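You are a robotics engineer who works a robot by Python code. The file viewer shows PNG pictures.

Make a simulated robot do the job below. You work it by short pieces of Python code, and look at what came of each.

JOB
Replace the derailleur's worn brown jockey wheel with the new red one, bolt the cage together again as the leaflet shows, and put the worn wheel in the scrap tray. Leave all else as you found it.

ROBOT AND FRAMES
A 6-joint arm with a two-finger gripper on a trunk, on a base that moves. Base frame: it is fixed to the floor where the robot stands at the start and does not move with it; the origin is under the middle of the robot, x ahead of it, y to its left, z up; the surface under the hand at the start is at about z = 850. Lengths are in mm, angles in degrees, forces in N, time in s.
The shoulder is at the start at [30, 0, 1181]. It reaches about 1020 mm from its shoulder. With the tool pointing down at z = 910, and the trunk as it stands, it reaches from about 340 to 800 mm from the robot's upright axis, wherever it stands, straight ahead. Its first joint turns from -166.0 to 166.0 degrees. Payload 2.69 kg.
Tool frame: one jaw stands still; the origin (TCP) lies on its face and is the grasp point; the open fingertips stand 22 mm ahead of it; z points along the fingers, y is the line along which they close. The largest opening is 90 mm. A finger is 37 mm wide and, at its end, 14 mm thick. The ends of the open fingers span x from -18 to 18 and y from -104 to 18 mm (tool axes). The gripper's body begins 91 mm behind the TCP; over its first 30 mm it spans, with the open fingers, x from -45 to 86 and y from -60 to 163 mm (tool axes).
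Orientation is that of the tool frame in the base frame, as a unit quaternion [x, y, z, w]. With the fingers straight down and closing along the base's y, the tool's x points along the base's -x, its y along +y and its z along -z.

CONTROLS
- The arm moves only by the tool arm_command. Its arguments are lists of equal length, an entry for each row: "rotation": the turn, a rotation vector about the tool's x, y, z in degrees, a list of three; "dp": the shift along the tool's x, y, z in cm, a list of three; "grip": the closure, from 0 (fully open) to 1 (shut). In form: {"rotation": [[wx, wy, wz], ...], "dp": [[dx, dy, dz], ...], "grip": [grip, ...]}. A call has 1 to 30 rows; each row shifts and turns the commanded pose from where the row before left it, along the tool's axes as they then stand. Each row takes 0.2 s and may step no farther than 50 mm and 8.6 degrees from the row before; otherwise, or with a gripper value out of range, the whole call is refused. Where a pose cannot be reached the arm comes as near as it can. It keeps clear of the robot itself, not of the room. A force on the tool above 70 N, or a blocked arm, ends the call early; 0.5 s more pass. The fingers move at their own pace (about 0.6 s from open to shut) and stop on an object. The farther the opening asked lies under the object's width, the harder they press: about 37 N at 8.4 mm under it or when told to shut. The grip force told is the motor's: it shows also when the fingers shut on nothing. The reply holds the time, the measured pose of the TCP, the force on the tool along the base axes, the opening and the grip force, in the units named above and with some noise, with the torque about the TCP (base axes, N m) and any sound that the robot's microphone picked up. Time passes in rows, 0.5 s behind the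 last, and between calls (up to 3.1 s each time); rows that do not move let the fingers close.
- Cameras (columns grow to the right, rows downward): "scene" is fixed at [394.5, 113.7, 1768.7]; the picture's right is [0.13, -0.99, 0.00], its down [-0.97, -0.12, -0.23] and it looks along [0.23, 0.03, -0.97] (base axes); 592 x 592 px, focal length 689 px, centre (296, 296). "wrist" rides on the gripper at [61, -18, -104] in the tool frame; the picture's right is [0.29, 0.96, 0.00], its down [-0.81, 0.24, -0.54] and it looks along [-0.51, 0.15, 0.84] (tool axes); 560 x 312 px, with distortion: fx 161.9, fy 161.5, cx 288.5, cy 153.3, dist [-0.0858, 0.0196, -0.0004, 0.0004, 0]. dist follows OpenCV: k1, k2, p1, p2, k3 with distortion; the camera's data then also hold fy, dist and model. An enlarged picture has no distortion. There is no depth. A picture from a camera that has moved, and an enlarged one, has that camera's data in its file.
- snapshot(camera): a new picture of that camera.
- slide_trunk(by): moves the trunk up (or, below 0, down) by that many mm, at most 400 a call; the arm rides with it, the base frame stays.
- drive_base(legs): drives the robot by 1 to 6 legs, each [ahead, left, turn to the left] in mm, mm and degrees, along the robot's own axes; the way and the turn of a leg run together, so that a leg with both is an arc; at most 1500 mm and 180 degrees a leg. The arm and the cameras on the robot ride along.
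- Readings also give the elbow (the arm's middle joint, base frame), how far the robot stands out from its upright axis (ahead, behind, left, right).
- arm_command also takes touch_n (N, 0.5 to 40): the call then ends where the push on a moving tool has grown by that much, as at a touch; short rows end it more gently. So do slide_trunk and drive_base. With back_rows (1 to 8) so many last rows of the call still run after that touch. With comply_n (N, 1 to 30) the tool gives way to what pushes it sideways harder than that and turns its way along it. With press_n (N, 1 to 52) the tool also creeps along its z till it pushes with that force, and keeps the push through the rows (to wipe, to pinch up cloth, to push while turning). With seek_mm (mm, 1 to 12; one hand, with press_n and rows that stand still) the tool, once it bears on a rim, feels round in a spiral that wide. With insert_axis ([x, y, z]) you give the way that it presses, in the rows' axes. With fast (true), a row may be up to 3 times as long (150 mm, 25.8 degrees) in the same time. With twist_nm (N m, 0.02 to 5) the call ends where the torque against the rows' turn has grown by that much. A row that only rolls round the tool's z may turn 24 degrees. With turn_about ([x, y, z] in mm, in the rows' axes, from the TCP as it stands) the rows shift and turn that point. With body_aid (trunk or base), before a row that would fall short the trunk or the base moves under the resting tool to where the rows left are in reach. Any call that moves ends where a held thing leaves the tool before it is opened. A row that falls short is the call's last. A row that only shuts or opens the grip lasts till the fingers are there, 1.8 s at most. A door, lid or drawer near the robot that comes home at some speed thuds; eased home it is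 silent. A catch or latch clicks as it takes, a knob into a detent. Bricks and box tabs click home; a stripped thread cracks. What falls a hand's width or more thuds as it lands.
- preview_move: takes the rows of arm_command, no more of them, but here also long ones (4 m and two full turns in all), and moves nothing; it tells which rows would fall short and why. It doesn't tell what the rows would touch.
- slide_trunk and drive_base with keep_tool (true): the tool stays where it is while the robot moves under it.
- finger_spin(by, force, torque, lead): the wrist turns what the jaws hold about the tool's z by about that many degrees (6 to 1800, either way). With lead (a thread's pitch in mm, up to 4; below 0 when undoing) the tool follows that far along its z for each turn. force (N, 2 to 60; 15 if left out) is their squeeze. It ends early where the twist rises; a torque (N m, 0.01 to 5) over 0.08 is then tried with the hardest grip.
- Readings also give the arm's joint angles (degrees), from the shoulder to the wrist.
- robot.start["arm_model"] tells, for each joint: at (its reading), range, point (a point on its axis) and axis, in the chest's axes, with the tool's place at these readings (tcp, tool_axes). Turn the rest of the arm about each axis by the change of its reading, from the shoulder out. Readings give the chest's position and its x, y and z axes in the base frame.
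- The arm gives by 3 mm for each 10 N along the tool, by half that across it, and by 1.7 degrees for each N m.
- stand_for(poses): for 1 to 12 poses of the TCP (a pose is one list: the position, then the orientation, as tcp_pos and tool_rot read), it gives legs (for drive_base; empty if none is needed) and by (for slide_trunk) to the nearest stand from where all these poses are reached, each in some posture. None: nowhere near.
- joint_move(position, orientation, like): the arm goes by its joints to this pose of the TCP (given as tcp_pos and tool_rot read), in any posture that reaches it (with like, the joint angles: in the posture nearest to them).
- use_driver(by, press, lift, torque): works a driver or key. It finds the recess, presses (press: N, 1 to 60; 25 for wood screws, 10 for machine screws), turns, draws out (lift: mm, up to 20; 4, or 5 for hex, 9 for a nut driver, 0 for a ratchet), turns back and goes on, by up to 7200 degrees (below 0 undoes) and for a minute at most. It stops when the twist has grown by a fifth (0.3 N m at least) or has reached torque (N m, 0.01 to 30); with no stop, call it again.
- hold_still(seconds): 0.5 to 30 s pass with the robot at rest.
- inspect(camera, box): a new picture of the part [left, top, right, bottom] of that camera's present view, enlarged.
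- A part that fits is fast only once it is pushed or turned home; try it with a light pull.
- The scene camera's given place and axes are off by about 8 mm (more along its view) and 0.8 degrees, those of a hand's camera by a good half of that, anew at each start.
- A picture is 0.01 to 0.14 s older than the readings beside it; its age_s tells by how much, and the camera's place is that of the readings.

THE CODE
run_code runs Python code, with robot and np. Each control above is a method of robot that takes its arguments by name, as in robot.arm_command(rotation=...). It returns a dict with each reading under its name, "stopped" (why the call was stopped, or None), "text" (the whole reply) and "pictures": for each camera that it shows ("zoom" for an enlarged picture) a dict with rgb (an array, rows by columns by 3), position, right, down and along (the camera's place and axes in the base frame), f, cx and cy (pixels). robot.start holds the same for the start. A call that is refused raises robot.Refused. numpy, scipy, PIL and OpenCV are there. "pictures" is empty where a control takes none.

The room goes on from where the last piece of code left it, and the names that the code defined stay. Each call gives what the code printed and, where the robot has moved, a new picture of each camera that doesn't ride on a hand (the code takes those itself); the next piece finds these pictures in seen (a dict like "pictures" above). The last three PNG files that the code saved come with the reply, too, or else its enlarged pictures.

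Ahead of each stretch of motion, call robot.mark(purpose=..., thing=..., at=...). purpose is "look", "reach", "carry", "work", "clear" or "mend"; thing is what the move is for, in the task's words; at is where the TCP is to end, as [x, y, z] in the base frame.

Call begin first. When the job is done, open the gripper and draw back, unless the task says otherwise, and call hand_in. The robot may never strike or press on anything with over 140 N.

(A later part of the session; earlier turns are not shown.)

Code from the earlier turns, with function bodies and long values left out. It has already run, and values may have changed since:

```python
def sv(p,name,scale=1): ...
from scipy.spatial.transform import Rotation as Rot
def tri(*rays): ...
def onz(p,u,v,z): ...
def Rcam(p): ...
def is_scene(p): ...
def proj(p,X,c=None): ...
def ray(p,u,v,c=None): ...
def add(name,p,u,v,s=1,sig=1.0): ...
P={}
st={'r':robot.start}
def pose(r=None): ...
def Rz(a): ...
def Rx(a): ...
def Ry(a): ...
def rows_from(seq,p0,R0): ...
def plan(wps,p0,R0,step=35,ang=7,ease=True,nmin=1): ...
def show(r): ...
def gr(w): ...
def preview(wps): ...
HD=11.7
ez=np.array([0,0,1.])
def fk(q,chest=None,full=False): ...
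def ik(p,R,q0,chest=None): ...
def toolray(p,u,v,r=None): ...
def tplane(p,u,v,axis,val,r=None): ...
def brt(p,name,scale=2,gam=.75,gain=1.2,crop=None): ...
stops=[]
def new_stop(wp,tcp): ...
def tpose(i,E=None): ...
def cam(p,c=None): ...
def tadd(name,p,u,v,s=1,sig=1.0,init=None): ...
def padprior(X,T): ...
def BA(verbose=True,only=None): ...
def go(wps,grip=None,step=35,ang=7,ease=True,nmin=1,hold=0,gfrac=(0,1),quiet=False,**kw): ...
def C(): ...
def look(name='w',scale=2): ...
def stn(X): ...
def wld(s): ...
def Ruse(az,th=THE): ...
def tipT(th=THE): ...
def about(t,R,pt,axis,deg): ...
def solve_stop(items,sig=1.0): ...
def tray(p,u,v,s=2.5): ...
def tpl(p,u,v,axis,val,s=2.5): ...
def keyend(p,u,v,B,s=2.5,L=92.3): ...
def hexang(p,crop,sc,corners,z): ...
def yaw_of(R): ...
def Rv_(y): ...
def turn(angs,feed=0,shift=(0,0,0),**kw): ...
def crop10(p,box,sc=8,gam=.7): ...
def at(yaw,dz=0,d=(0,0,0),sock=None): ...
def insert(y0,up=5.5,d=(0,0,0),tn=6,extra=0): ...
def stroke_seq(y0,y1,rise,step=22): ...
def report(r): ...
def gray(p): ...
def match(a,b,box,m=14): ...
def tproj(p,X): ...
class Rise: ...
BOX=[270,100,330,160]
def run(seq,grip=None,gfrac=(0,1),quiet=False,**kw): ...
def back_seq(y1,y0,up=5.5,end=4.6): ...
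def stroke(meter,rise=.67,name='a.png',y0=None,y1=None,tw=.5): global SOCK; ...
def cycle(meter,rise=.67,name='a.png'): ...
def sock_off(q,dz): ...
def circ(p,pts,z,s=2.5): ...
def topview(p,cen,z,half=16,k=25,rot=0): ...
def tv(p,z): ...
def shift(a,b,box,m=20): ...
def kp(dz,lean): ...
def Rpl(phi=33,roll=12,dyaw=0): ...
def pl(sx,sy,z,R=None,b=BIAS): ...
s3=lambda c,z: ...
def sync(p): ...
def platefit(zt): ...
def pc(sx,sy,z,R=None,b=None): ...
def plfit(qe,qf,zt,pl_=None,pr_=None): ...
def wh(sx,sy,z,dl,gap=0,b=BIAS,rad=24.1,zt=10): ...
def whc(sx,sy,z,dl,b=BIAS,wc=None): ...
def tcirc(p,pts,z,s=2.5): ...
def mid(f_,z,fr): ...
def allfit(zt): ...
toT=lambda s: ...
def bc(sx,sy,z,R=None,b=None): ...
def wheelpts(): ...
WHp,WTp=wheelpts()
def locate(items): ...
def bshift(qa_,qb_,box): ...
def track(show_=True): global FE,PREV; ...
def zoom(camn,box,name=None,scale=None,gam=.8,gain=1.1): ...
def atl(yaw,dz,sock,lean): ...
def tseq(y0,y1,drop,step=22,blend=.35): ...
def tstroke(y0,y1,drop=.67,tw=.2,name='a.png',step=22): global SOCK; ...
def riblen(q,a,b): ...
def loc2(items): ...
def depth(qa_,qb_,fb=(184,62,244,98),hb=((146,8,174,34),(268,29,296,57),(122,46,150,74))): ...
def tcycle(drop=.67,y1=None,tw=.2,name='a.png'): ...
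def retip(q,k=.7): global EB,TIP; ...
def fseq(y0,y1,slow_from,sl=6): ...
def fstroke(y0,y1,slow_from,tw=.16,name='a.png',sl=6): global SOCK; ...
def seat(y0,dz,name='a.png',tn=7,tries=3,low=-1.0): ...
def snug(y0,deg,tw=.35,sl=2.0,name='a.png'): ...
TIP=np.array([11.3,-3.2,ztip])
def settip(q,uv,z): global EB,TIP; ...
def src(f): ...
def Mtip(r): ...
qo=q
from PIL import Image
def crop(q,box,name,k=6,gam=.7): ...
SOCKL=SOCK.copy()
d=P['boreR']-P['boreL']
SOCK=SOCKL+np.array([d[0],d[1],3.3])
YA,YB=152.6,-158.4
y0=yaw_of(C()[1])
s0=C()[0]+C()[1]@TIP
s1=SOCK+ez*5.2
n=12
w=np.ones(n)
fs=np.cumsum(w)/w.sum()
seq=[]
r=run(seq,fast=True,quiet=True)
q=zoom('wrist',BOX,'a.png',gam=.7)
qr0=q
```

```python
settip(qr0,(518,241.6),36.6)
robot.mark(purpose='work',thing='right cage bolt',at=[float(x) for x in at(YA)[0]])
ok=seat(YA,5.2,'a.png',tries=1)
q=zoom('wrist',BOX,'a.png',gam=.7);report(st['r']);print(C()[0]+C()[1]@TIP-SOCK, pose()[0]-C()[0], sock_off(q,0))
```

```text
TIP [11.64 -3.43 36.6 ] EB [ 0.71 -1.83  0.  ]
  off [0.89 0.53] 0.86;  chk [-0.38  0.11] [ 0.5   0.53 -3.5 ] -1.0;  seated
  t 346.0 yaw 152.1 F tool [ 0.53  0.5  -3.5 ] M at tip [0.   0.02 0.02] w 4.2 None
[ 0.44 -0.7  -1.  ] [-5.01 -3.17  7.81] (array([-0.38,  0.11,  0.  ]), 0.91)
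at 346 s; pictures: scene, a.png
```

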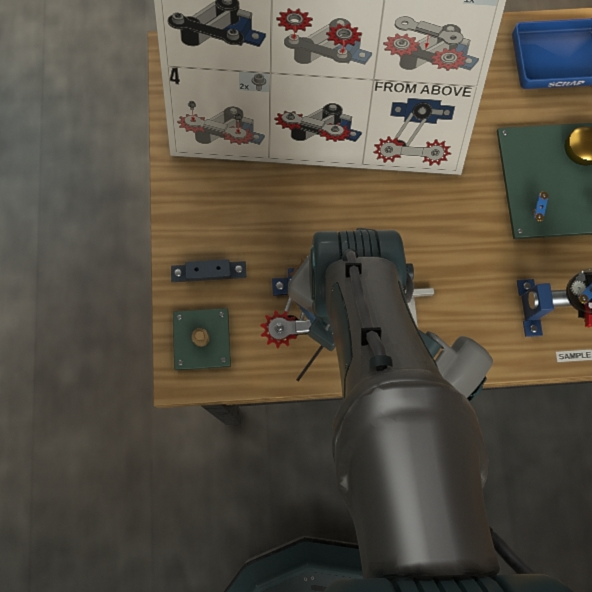

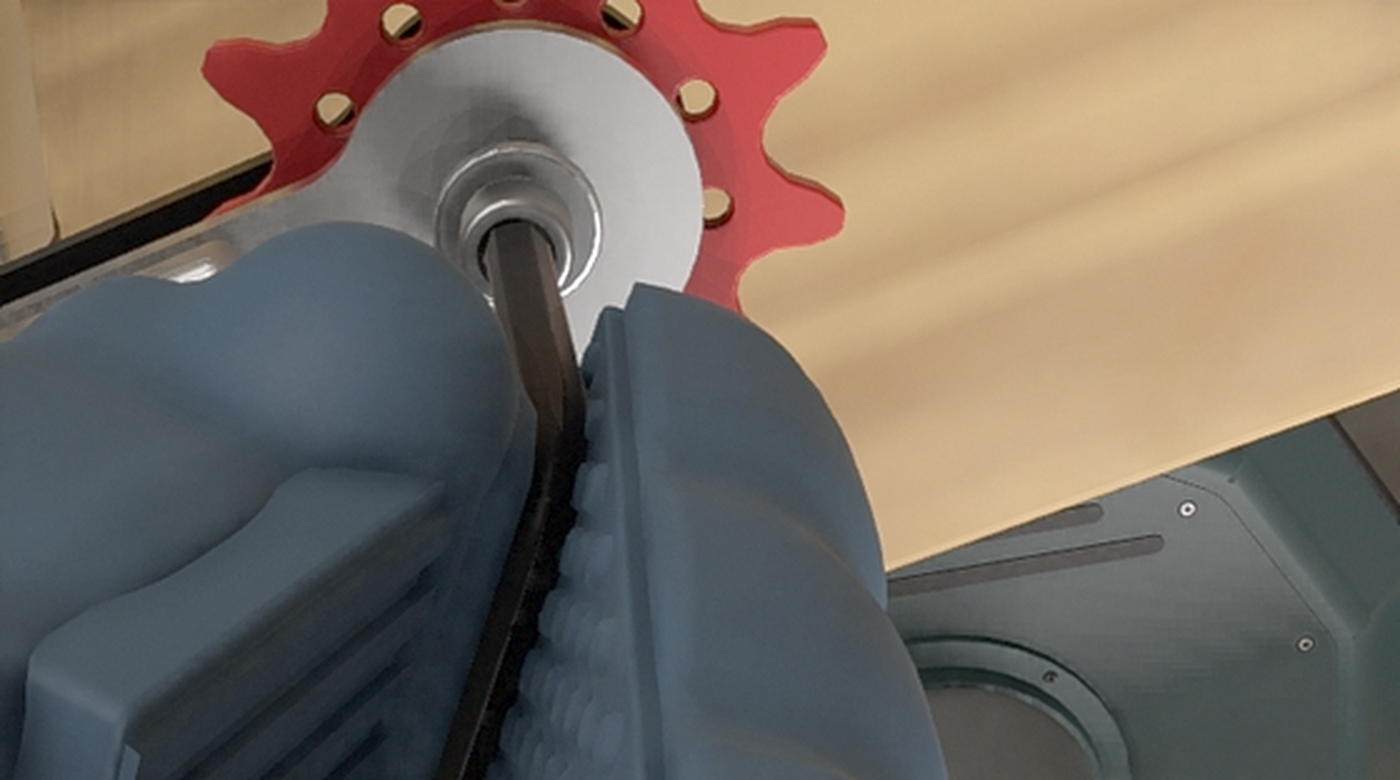

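```python
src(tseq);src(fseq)
SOCK=SOCK+np.array([.44,-.7,0])+C()[1]@np.array([-.38,.11,0])*.6
print(SOCK, st['r']["joints allow a turn about the tool's z of"])
TH=[];qRs=q
ok=tstroke(YA,YB,.67,.15,'a.png');print(ok,sock_off(TH[-1],0),st['r']['joint angles'])
```

```text
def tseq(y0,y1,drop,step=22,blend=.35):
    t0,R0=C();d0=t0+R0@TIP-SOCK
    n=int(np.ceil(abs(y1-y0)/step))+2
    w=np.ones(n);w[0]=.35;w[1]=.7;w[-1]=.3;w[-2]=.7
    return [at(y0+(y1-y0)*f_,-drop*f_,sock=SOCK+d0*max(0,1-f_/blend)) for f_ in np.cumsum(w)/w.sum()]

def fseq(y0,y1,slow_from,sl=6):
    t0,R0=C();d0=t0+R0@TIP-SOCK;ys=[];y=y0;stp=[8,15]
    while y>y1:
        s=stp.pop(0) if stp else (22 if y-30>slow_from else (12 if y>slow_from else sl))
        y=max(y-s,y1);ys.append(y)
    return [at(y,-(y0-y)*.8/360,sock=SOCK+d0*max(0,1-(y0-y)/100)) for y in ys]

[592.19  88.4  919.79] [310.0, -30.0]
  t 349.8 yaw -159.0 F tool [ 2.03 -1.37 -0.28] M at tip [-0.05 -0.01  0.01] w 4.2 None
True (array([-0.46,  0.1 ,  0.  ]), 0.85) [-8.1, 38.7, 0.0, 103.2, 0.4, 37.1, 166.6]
at 350 s; pictures: scene, a.png
```

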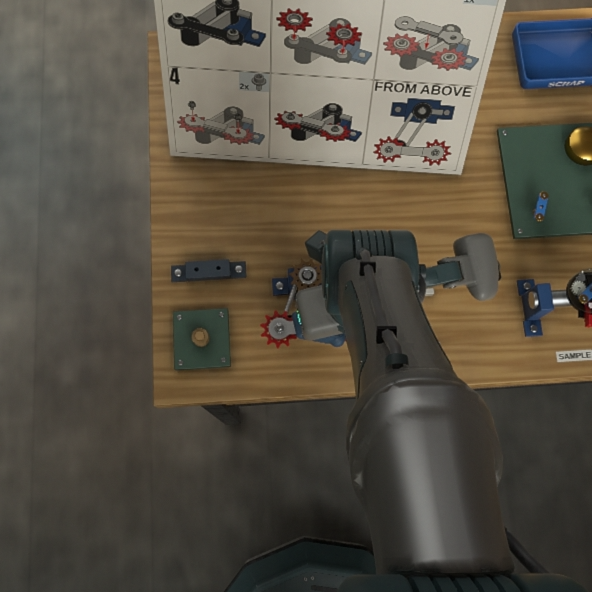

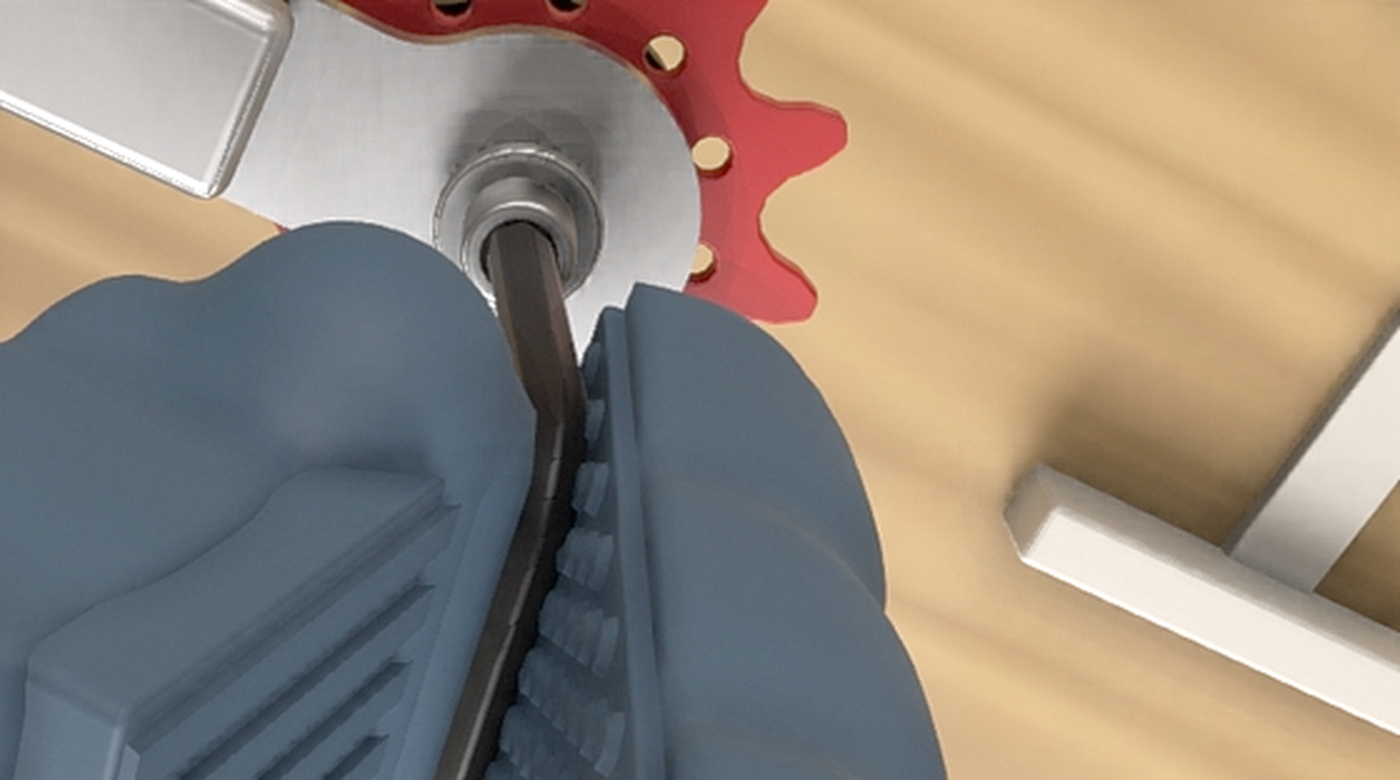

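```python
ok=tcycle(tw=.15);print(ok,sock_off(TH[-1],0))
if ok:print(depth(TH[-2],TH[-1],hb=((253,8,281,34),(271,48,299,76),(168,-6,196,14))))
```

```text
off [0.22 1.63] 0.87;  chk [-0.28 -0.06] [ 1.98  0.55 -3.4 ] -1.0;  seated
  t 359.4 yaw -158.4 F tool [ 2.6   2.42 -0.47] M at tip [-0.02  0.02 -0.02] w 4.2 None
True (array([-0.38,  1.  ,  0.  ]), 0.85)
(np.float64(0.41), np.float64(-0.03), np.float64(1.0032), 0.98)
at 359 s; pictures: scene, a.png
```

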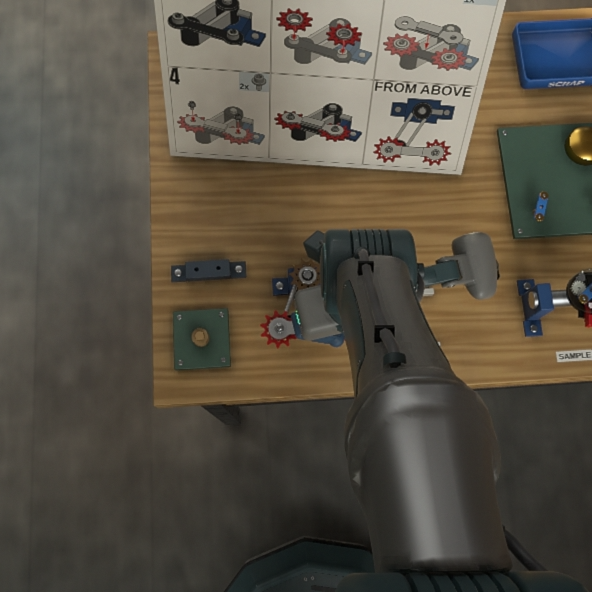

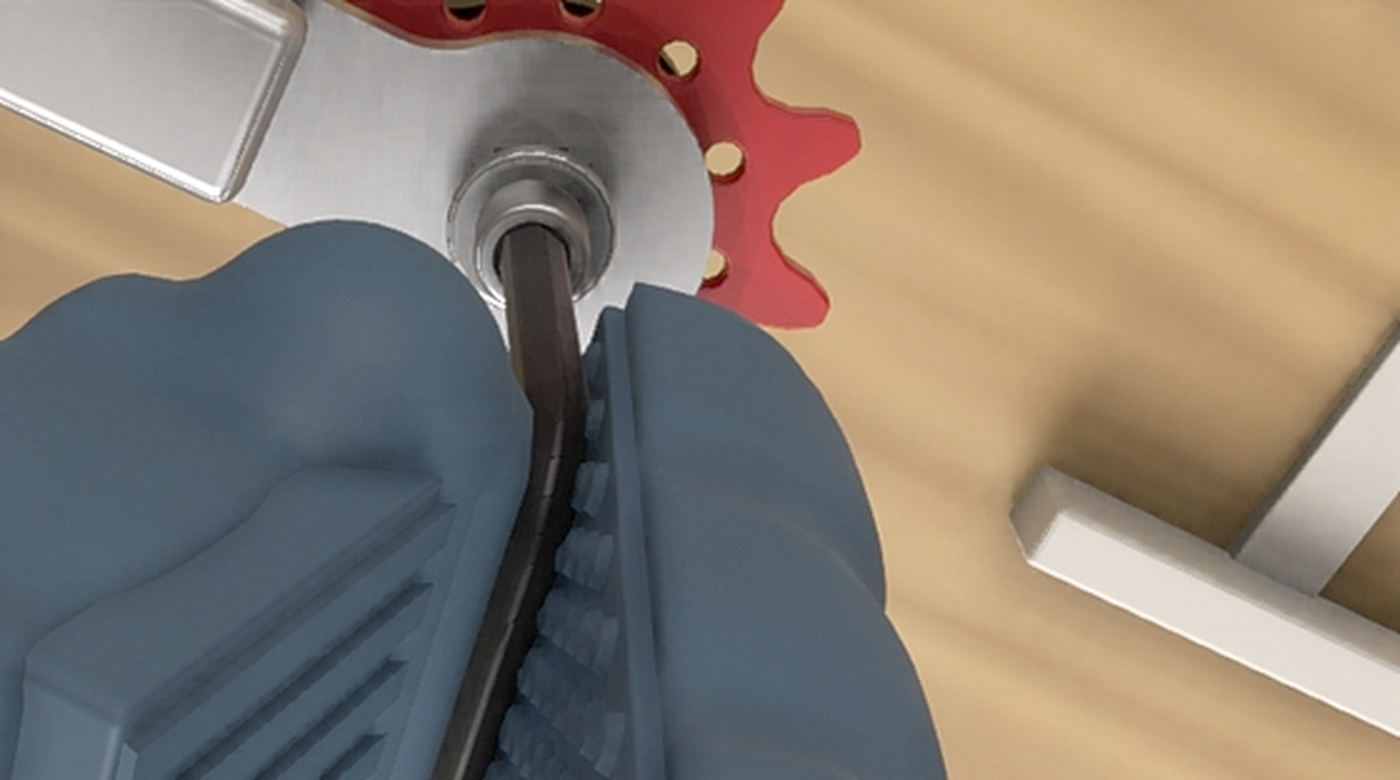

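```python
SOCK=SOCK+np.array([-.1,-.9,0])
ok=tcycle(tw=.15);print(ok,sock_off(TH[-1],0))
if ok:print(depth(TH[-2],TH[-1],hb=((258,10,286,36),(276,50,304,78),(172,-4,200,16))))
```

```text
off [-0.51 -0.04] 0.86;  chk [-0.4   0.04] [-1.79 -0.2  -3.5 ] -1.0;  seated
  t 368.0 yaw -158.3 F tool [-0.33  1.91  0.29] M at tip [0.02 0.05 0.02] w 4.2 None
True (array([-0.4,  0.3,  0. ]), 0.9)
(np.float64(0.47), np.float64(-0.15), np.float64(1.0039), 0.97)
at 368 s; pictures: scene, a.png
```

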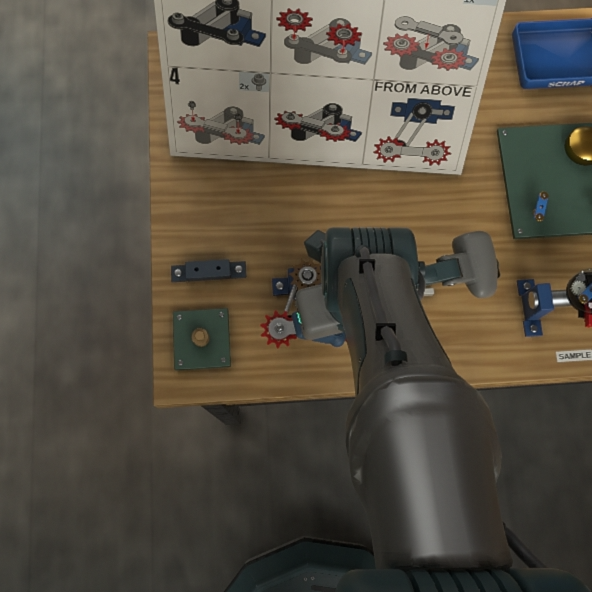

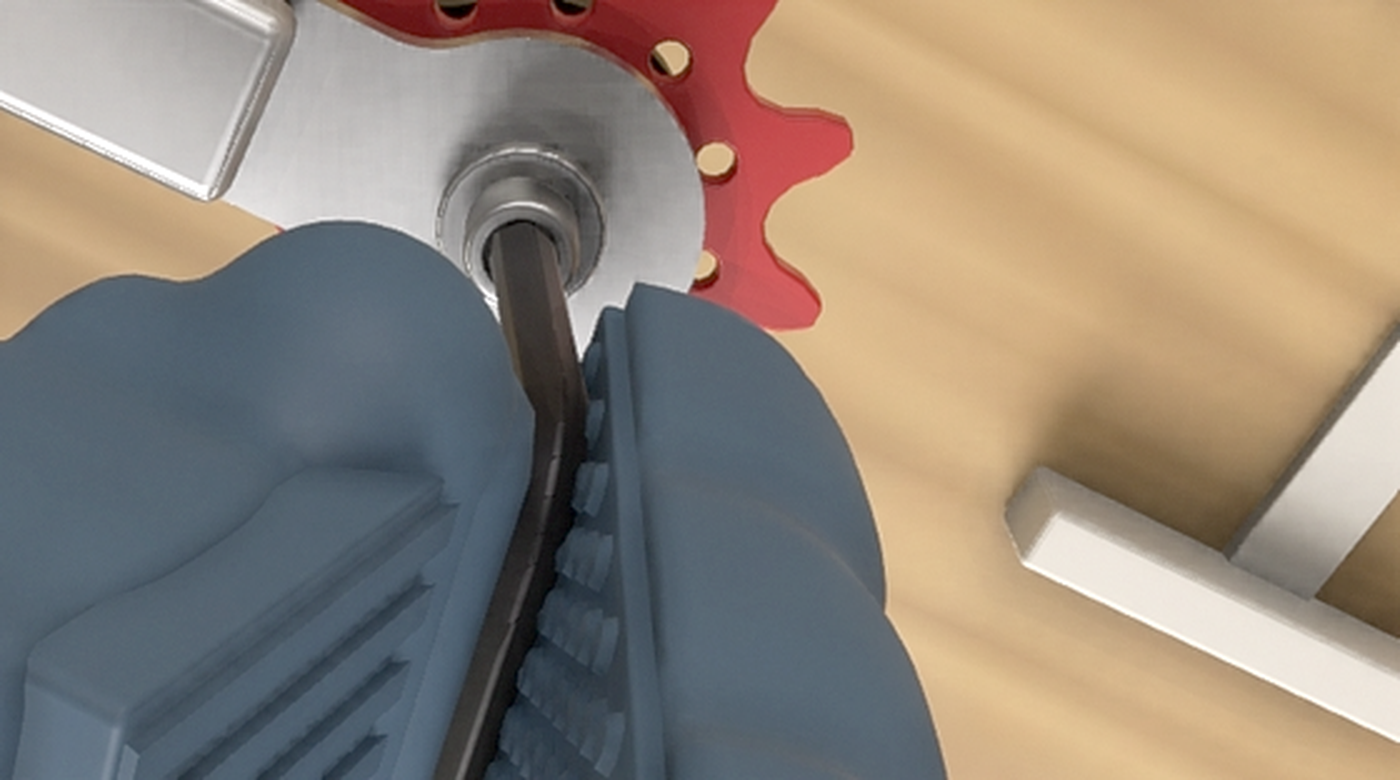

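```python
ok=tcycle(tw=.15);print(ok,sock_off(TH[-1],0))
if ok:print(depth(TH[-2],TH[-1],hb=((255,10,283,36),(272,50,300,78),(169,-4,197,16))))
crop(TH[-1],(420,120,620,320),'b.png',4)
```

```text
off [-1.03 -0.08] 0.84;  chk [1.09 0.68] [ 1.03 -0.19 -1.2 ] 4.6;  off [0.18 0.93] 0.89;  chk [ 0.   -0.15] [ 2.54 -0.41 -0.4 ] 1.3;  seated
  t 378.7 yaw -157.2 F tool [-1.48  1.07 -6.32] M at tip [-0.06  0.01  0.03] w 4.2 None
True (array([-0.34,  0.36,  0.  ]), 0.92)
(np.float64(0.7), np.float64(-0.07), np.float64(1.0034), 0.97)
at 379 s; pictures: scene, a.png, b.png
```

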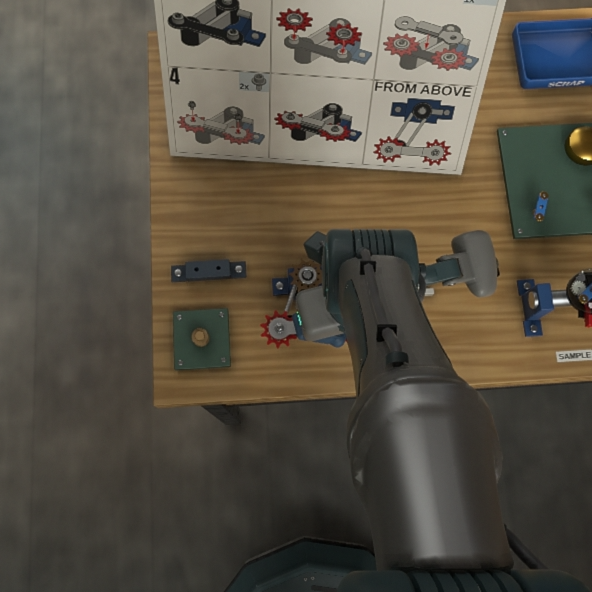

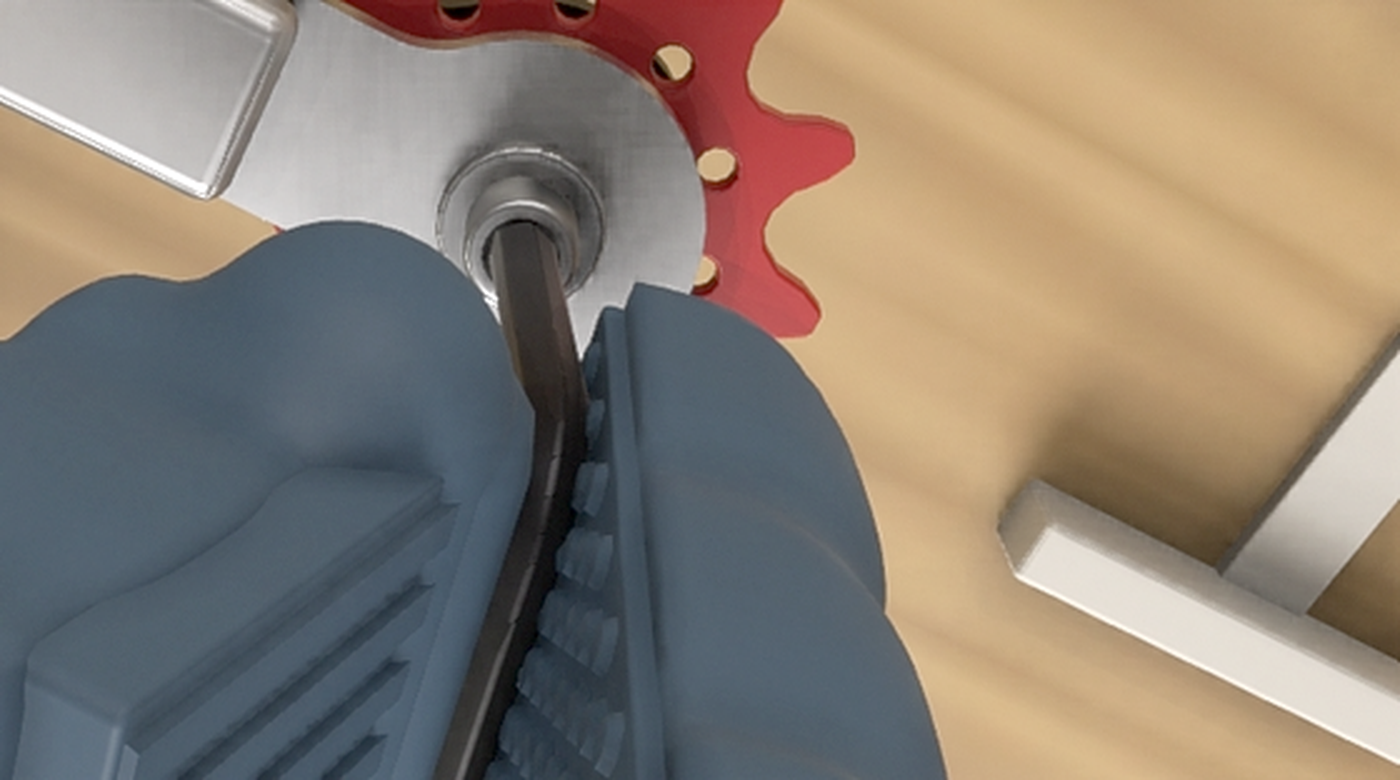

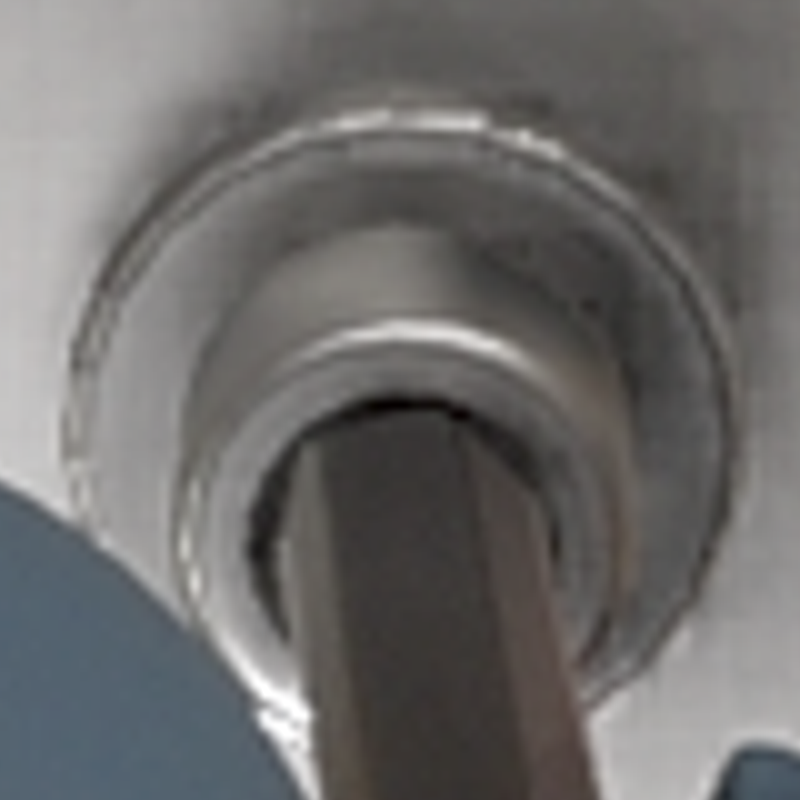

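```python
SOCK=SOCK+np.array([0,0,1.4])
t_,R_=C();st['cmd']=(t_+R_@TIP-Rv_(-157.8)@TIP,Rv_(-157.8))
run(back_seq(-157.8,YA),fast=True,quiet=True)
ok=seat(YA,4.4,'a.png')
print(ok, C()[0]+C()[1]@TIP-SOCK);report(st['r'])
if ok:
    s_,ye=fstroke(YA,YB,-70,.16);print(s_,ye,sock_off(TH[-1],0))
```

```text
off [ 0.1  -0.48] 0.84;  chk [1.18 0.61] [-0.78 -1.06 -1.5 ] 4.6;  off [0.28 0.87] 0.88;  chk [ 0.23 -0.28] [ 0.08  0.18 -0.4 ] 1.5;  seated
True [ 0.16 -0.41  1.52]
  t 385.1 yaw 156.1 F tool [ 0.08  0.18 -0.4 ] M at tip [ 0.02  0.02 -0.01] w 4.2 stopped in row 3: the force on the tool changed by as much as was asked; the commanded pose now lies on the row's line, as far along as the tool got
27 rows
  t 389.4 yaw -103.8 F tool [ 0.49  1.96 -1.48] M at tip [ 0.03 -0.02 -0.03] w 4.2 stopped in row 19: the torque grew by the amount asked; the commanded pose is now the measured one
stopped in row 19: the torque grew by the amount asked; the commanded pose is now the measured one -103.80510302739512 (array([0.02, 0.29, 0.  ]), 0.88)
at 389 s; pictures: scene, a.png
```

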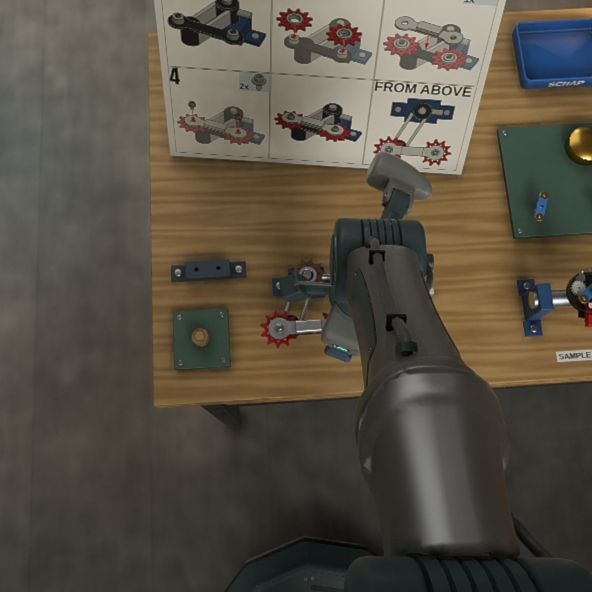

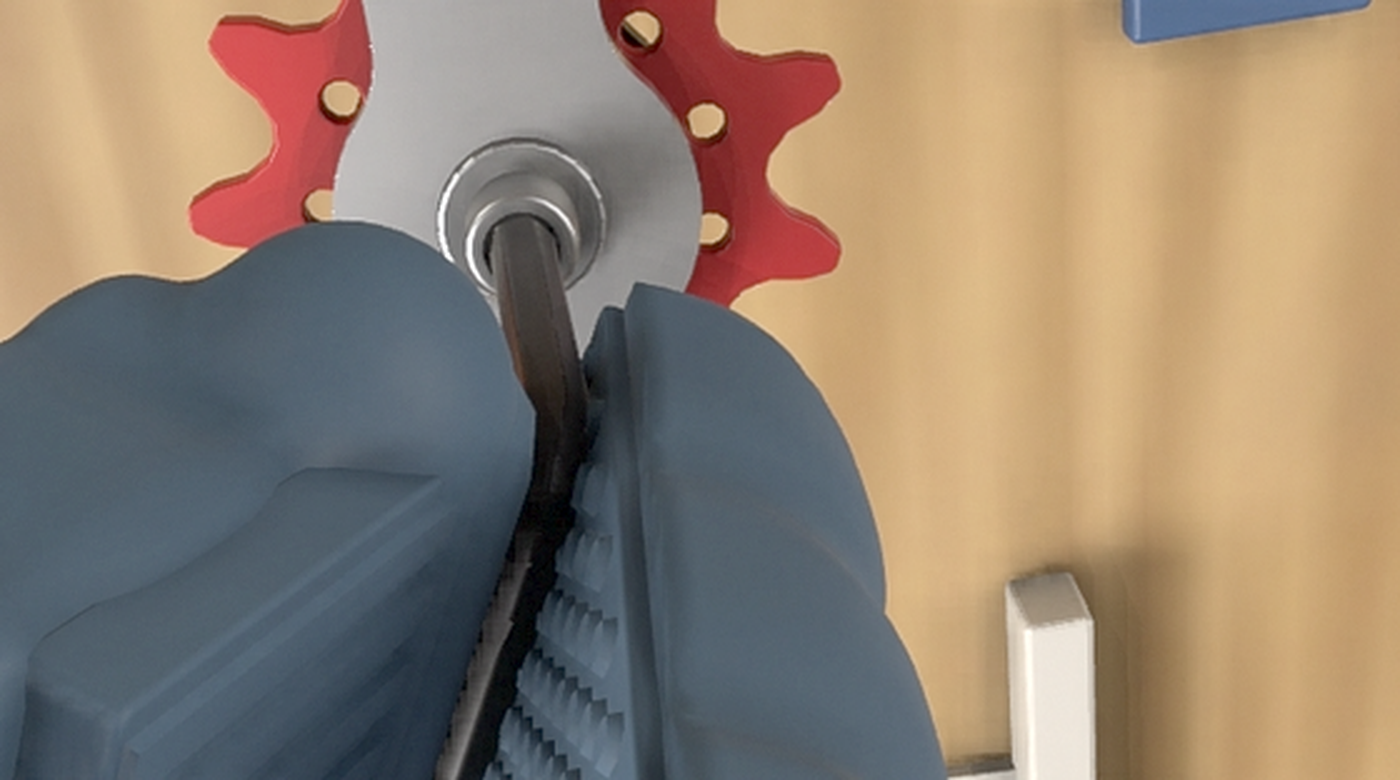

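```python
SOCK=SOCK-ez*.4
s_,ye=snug(ye,50,.38,2.5);print(s_,ye,sock_off(TH[-1],0));print(st['r']['text'])
```

```text
t 393.2 yaw -121.6 F tool [-0.66  0.41 -1.81] M at tip [-0.06 -0.02 -0.21] w 4.2 stopped in row 8: the torque grew by the amount asked; the commanded pose is now the measured one
[]
stopped in row 8: the torque grew by the amount asked; the commanded pose is now the measured one -121.59181968492722 (array([-0.02,  1.44,  0.  ]), 0.68)
time_s: 393.2
tcp_pos: [585.7, 74.7, 960.7]
tool_rot: [0.873, 0.488, 0.005, -0.005]
wrist_force: [0.0, -0.8, 1.8]
moment: [-0.06, -0.05, 0.21]
gripper_width: 4.2
grasp_force: 34.6
joint angles: [-7.4, 39.7, 0.0, 101.6, 1.1, 38.2, 128.0]
elbow: [317.3, 38.0, 1468.1]
joints allow a turn about the tool's z of: [40.0, -300.0]
trunk travel left (down, up): [-250.0, 290.0]
robot x, y, heading: [-5.9, 0.8, 0.1]
stands out: [754.0, 270.0, 270.0, 270.0]
chest position: [3.0, 0.2, 1180.9]
chest axes: [[1.0, 0.0, -0.0032], [0.0, 1.0, -0.0003], [0.0032, 0.0003, 1.0]]
stopped in row 8: the torque grew by the amount asked; the commanded pose is now the measured one
at 393 s; pictures: scene, a.png
```

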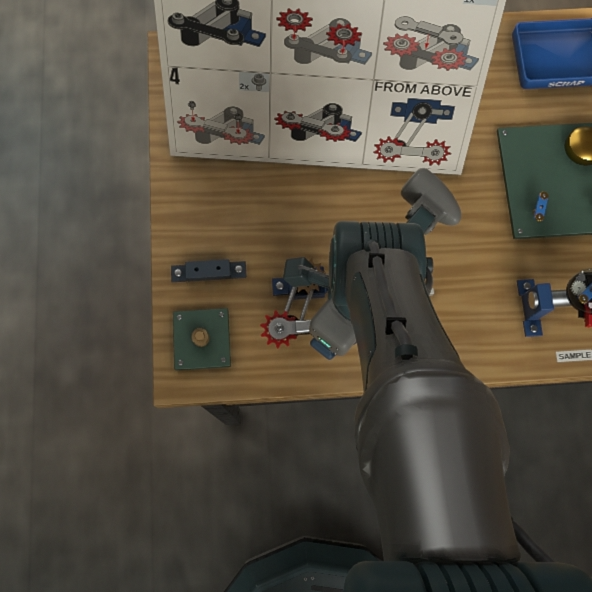

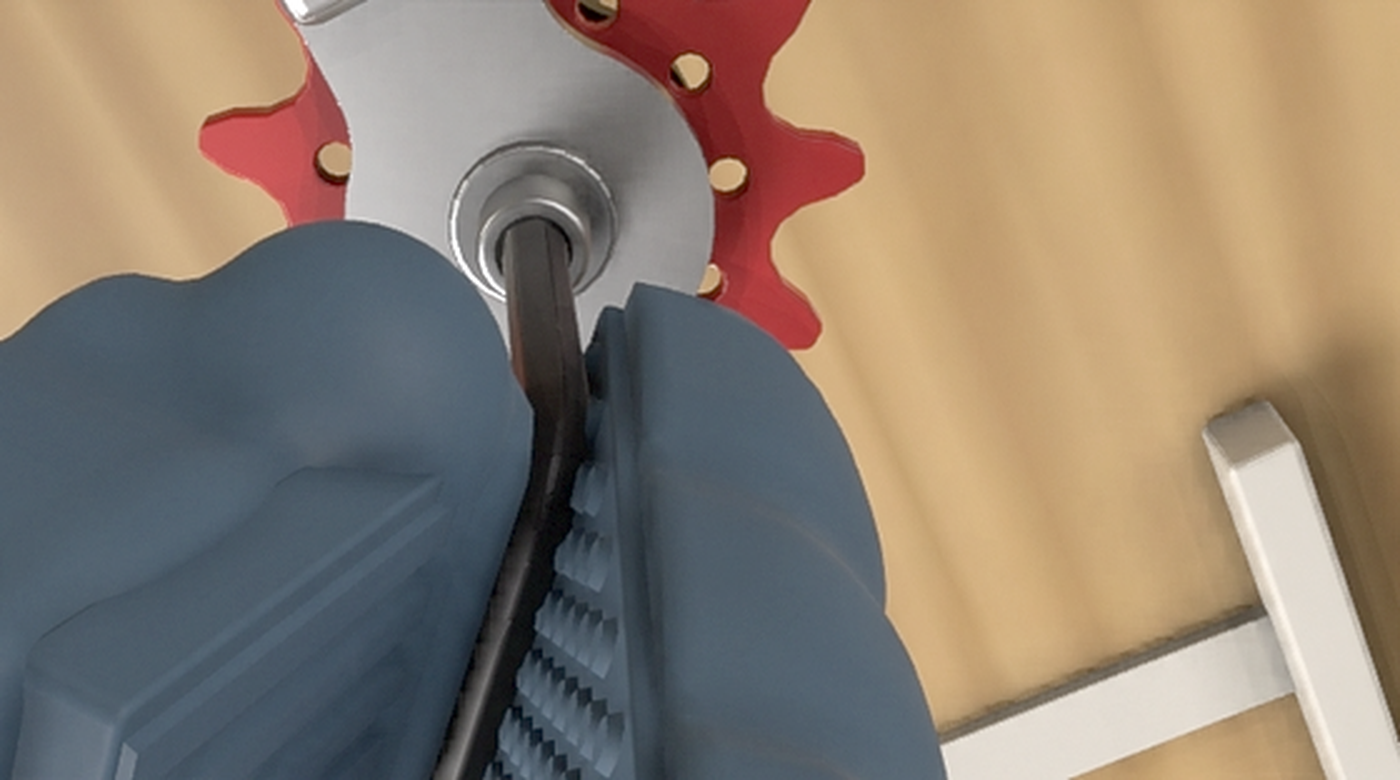

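```python
robot.mark(purpose='clear',thing='hex key from the right bolt',at=[float(x) for x in at(-104,9)[0]])
r=run([at(-118),at(-113.5),at(-109),at(-106),at(-106),at(-106)],quiet=True);report(r)
F,M=Mtip(r)
if abs(M[2])<.06 and np.linalg.norm(F[:2])<4.5:
    r=run([at(-105.3,1.2),at(-104.5,2.6),at(-104,4.5),at(-104,7),at(-104,9.5)],touch_n=6,quiet=True);report(r)
q=zoom('wrist',BOX,'a.png',gam=.7);qo2=q
crop(q,(440,130,620,310),'b.png',5)
for i,s in enumerate(stops):
    try:
        t,R=tpose(i);s_=stn(t)
        if s_[1]>230 and s_[0]>90: print(i,s.get('time'),np.round(s_,1),'z',np.round(Rz(-HD)@R[:,2],2),'x',np.round(Rz(-HD)@R[:,0],2))
    except Exception as e: pass
```

```text
t 394.5 yaw -106.1 F tool [-1.77  0.22 -0.65] M at tip [0.01 0.04 0.  ] w 4.2 None
  t 395.9 yaw -104.1 F tool [-0.43  0.32 -0.51] M at tip [ 0.03  0.01 -0.01] w 4.2 None
10 None [111.6 291.6 924.5] z [ 0.36 -0.75 -0.55] x [-0.9  -0.43  0.  ]
11 None [110.  295.5 905.9] z [ 0.36 -0.75 -0.55] x [-0.9  -0.43  0.  ]
12 None [110.  296.8 901.3] z [ 0.36 -0.75 -0.55] x [-0.9  -0.43  0.  ]
13 None [108.3 296.8 901.5] z [ 0.36 -0.75 -0.55] x [-0.9  -0.43  0.  ]
14 None [108.7 295.2 900.6] z [ 0.36 -0.76 -0.55] x [-0.9  -0.43  0.  ]
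15 None [107.9 296.4 899.2] z [ 0.36 -0.76 -0.55] x [-0.9  -0.43  0.  ]
16 None [108.  297.2 890.5] z [ 0.36 -0.76 -0.55] x [-0.9  -0.43  0.  ]
17 None [104.5 297.5 885.1] z [ 0.42 -0.73 -0.55] x [-0.9  -0.43 -0.11]
19 None [132.1 295.  931. ] z [-0.    0.01 -1.  ] x [0.82 0.57 0.  ]
20 None [131.5 296.5 888.5] z [-0.    0.01 -1.  ] x [0.82 0.57 0.  ]
21 None [131.8 296.4 888.1] z [-0.  0. -1.] x [ 0.82  0.57 -0.  ]
22 None [133.4 296.5 889. ] z [-0.01 -0.   -1.  ] x [ 0.82  0.57 -0.01]
23 None [135.7 298.4 888.3] z [-0.01 -0.   -1.  ] x [ 0.82  0.57 -0.01]
24 None [135.5 297.7 888.7] z [-0.01 -0.   -1.  ] x [ 0.82  0.57 -0.01]
25 None [137.8 301.  908.7] z [-0.  0. -1.] x [0.82 0.57 0.  ]
72 None [152.8 279.3 908.8] z [-0.    0.01 -1.  ] x [-1.   -0.01  0.  ]
73 None [155.6 280.6 903.2] z [ 0.    0.01 -1.  ] x [-1.   -0.01 -0.  ]
74 None [154.3 279.9 902.2] z [-0.02  0.01 -1.  ] x [-1.   -0.01  0.02]
75 None [161.2 279.7 889.8] z [-0.17  0.01 -0.98] x [-0.98 -0.01  0.17]
76 None [160.4 281.7 890.5] z [-0.17  0.01 -0.98] x [-0.98 -0.01  0.17]
113 265.9 [166.4 281.6 911.1] z [-0.17 -0.   -0.98] x [-0.98  0.    0.17]
114 268.1 [158.7 280.2 888.4] z [-0.15  0.   -0.99] x [-0.99 -0.    0.15]
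115 270.9 [161.7 278.9 906.9] z [-0.13 -0.   -0.99] x [-0.99  0.    0.13]
at 396 s; pictures: scene, a.png, b.png
```

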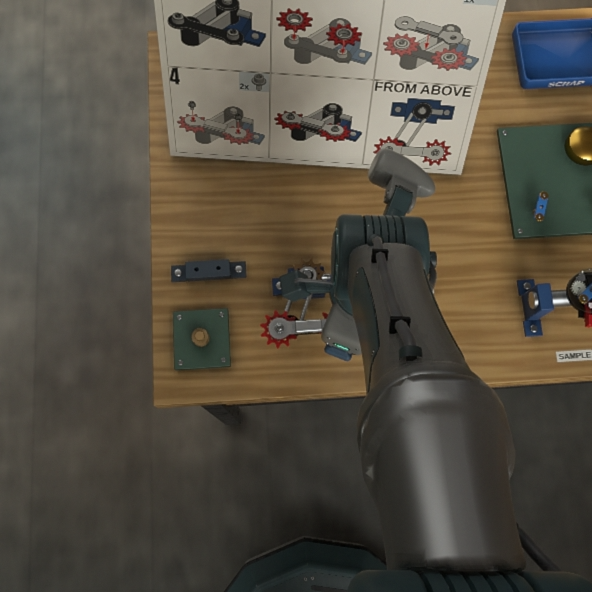

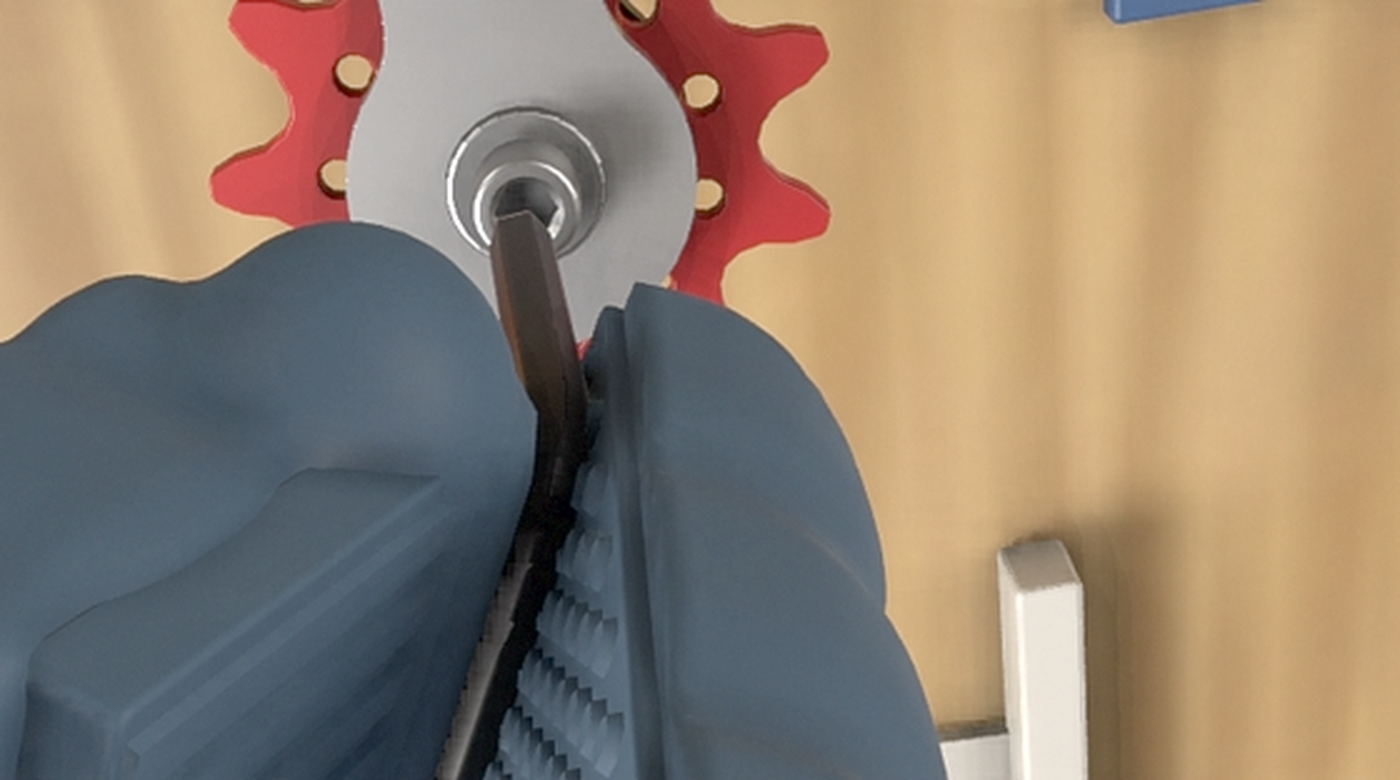

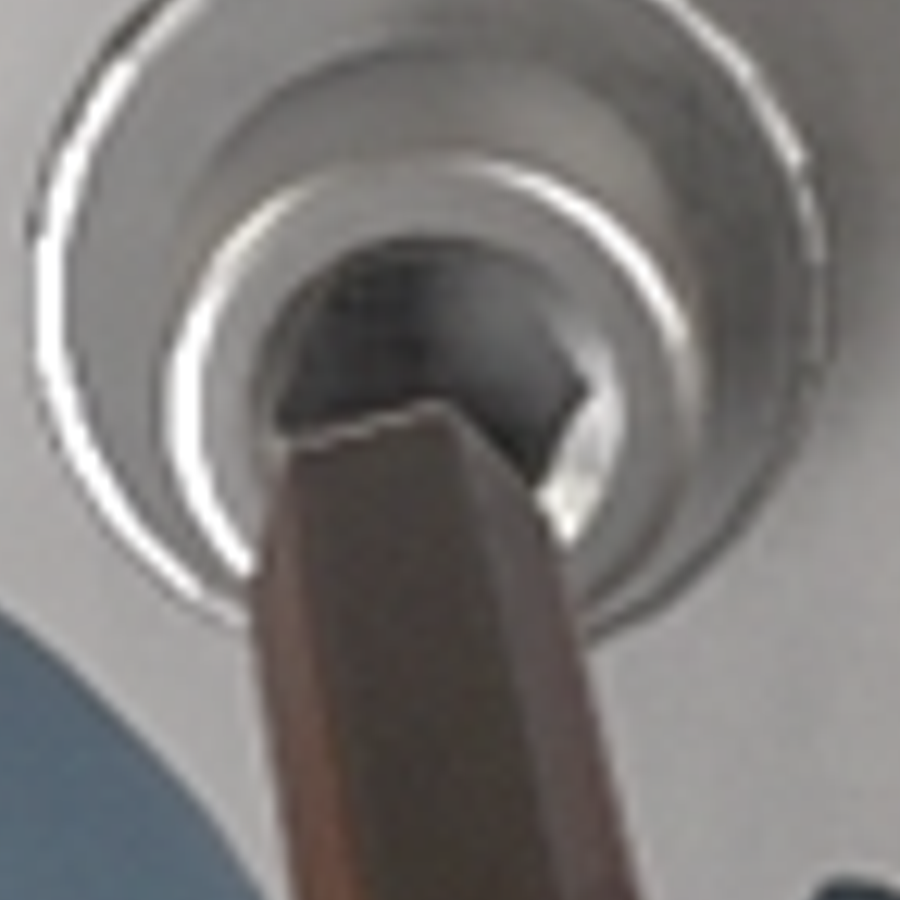

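```python
p=zoom('scene',[150,0,510,180],'a.png',scale=2.5)
settip(qo2,(518,241.2),36.6)
print(stn(P['hole L']),stn(P['hole R']))
t,R=C();print('meas-cmd',pose()[0]-t, np.degrees(Rot.from_matrix(pose()[1]@R.T).as_rotvec()))
tt,RR=tpose(qo2['stop']);print('true(model)',tt,tt+RR@TIP, 'cmd tip',t+R@TIP)
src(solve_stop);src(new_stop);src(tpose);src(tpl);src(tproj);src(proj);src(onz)
print(np.round(WHp,1));print(np.round(WTp,1))
```

```text
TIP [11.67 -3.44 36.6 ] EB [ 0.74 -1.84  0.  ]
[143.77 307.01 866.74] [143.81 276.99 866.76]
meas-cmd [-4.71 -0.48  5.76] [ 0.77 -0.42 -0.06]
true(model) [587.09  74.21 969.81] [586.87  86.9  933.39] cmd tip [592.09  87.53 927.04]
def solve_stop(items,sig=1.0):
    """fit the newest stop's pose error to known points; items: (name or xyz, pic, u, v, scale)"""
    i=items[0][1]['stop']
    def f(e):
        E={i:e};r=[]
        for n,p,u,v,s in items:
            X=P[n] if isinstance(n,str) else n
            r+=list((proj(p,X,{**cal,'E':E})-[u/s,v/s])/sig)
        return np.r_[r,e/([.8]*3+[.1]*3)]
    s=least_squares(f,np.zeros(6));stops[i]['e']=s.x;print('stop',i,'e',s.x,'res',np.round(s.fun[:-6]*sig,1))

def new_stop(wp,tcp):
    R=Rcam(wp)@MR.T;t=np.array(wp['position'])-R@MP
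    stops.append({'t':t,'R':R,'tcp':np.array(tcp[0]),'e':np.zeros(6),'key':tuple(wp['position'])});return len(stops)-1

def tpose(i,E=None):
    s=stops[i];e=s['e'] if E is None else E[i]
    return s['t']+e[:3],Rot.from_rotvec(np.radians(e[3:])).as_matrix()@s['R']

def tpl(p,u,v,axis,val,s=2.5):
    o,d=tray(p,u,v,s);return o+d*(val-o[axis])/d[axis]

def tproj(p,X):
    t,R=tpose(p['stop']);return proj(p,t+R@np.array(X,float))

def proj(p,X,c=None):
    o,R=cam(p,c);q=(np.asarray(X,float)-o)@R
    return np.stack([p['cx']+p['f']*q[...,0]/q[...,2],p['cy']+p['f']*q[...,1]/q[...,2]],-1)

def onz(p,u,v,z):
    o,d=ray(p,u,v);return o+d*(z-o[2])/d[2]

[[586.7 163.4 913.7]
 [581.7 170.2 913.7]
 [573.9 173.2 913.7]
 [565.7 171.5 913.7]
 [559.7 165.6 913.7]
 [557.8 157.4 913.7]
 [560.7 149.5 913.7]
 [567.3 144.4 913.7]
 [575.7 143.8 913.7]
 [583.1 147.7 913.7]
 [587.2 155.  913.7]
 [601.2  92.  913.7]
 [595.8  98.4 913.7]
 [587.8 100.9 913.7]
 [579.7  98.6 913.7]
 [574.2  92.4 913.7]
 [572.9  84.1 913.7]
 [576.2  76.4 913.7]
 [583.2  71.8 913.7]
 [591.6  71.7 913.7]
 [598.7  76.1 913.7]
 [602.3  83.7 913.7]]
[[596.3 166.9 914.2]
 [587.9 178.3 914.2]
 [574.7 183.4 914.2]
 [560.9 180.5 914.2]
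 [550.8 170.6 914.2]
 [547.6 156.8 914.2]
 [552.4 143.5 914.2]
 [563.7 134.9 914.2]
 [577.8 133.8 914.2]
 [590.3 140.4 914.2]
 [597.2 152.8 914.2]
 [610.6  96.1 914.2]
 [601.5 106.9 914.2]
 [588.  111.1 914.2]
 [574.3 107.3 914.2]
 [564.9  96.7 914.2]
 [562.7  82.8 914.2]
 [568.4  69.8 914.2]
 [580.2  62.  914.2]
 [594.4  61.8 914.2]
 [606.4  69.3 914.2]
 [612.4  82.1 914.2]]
at 396 s; pictures: a.png
```

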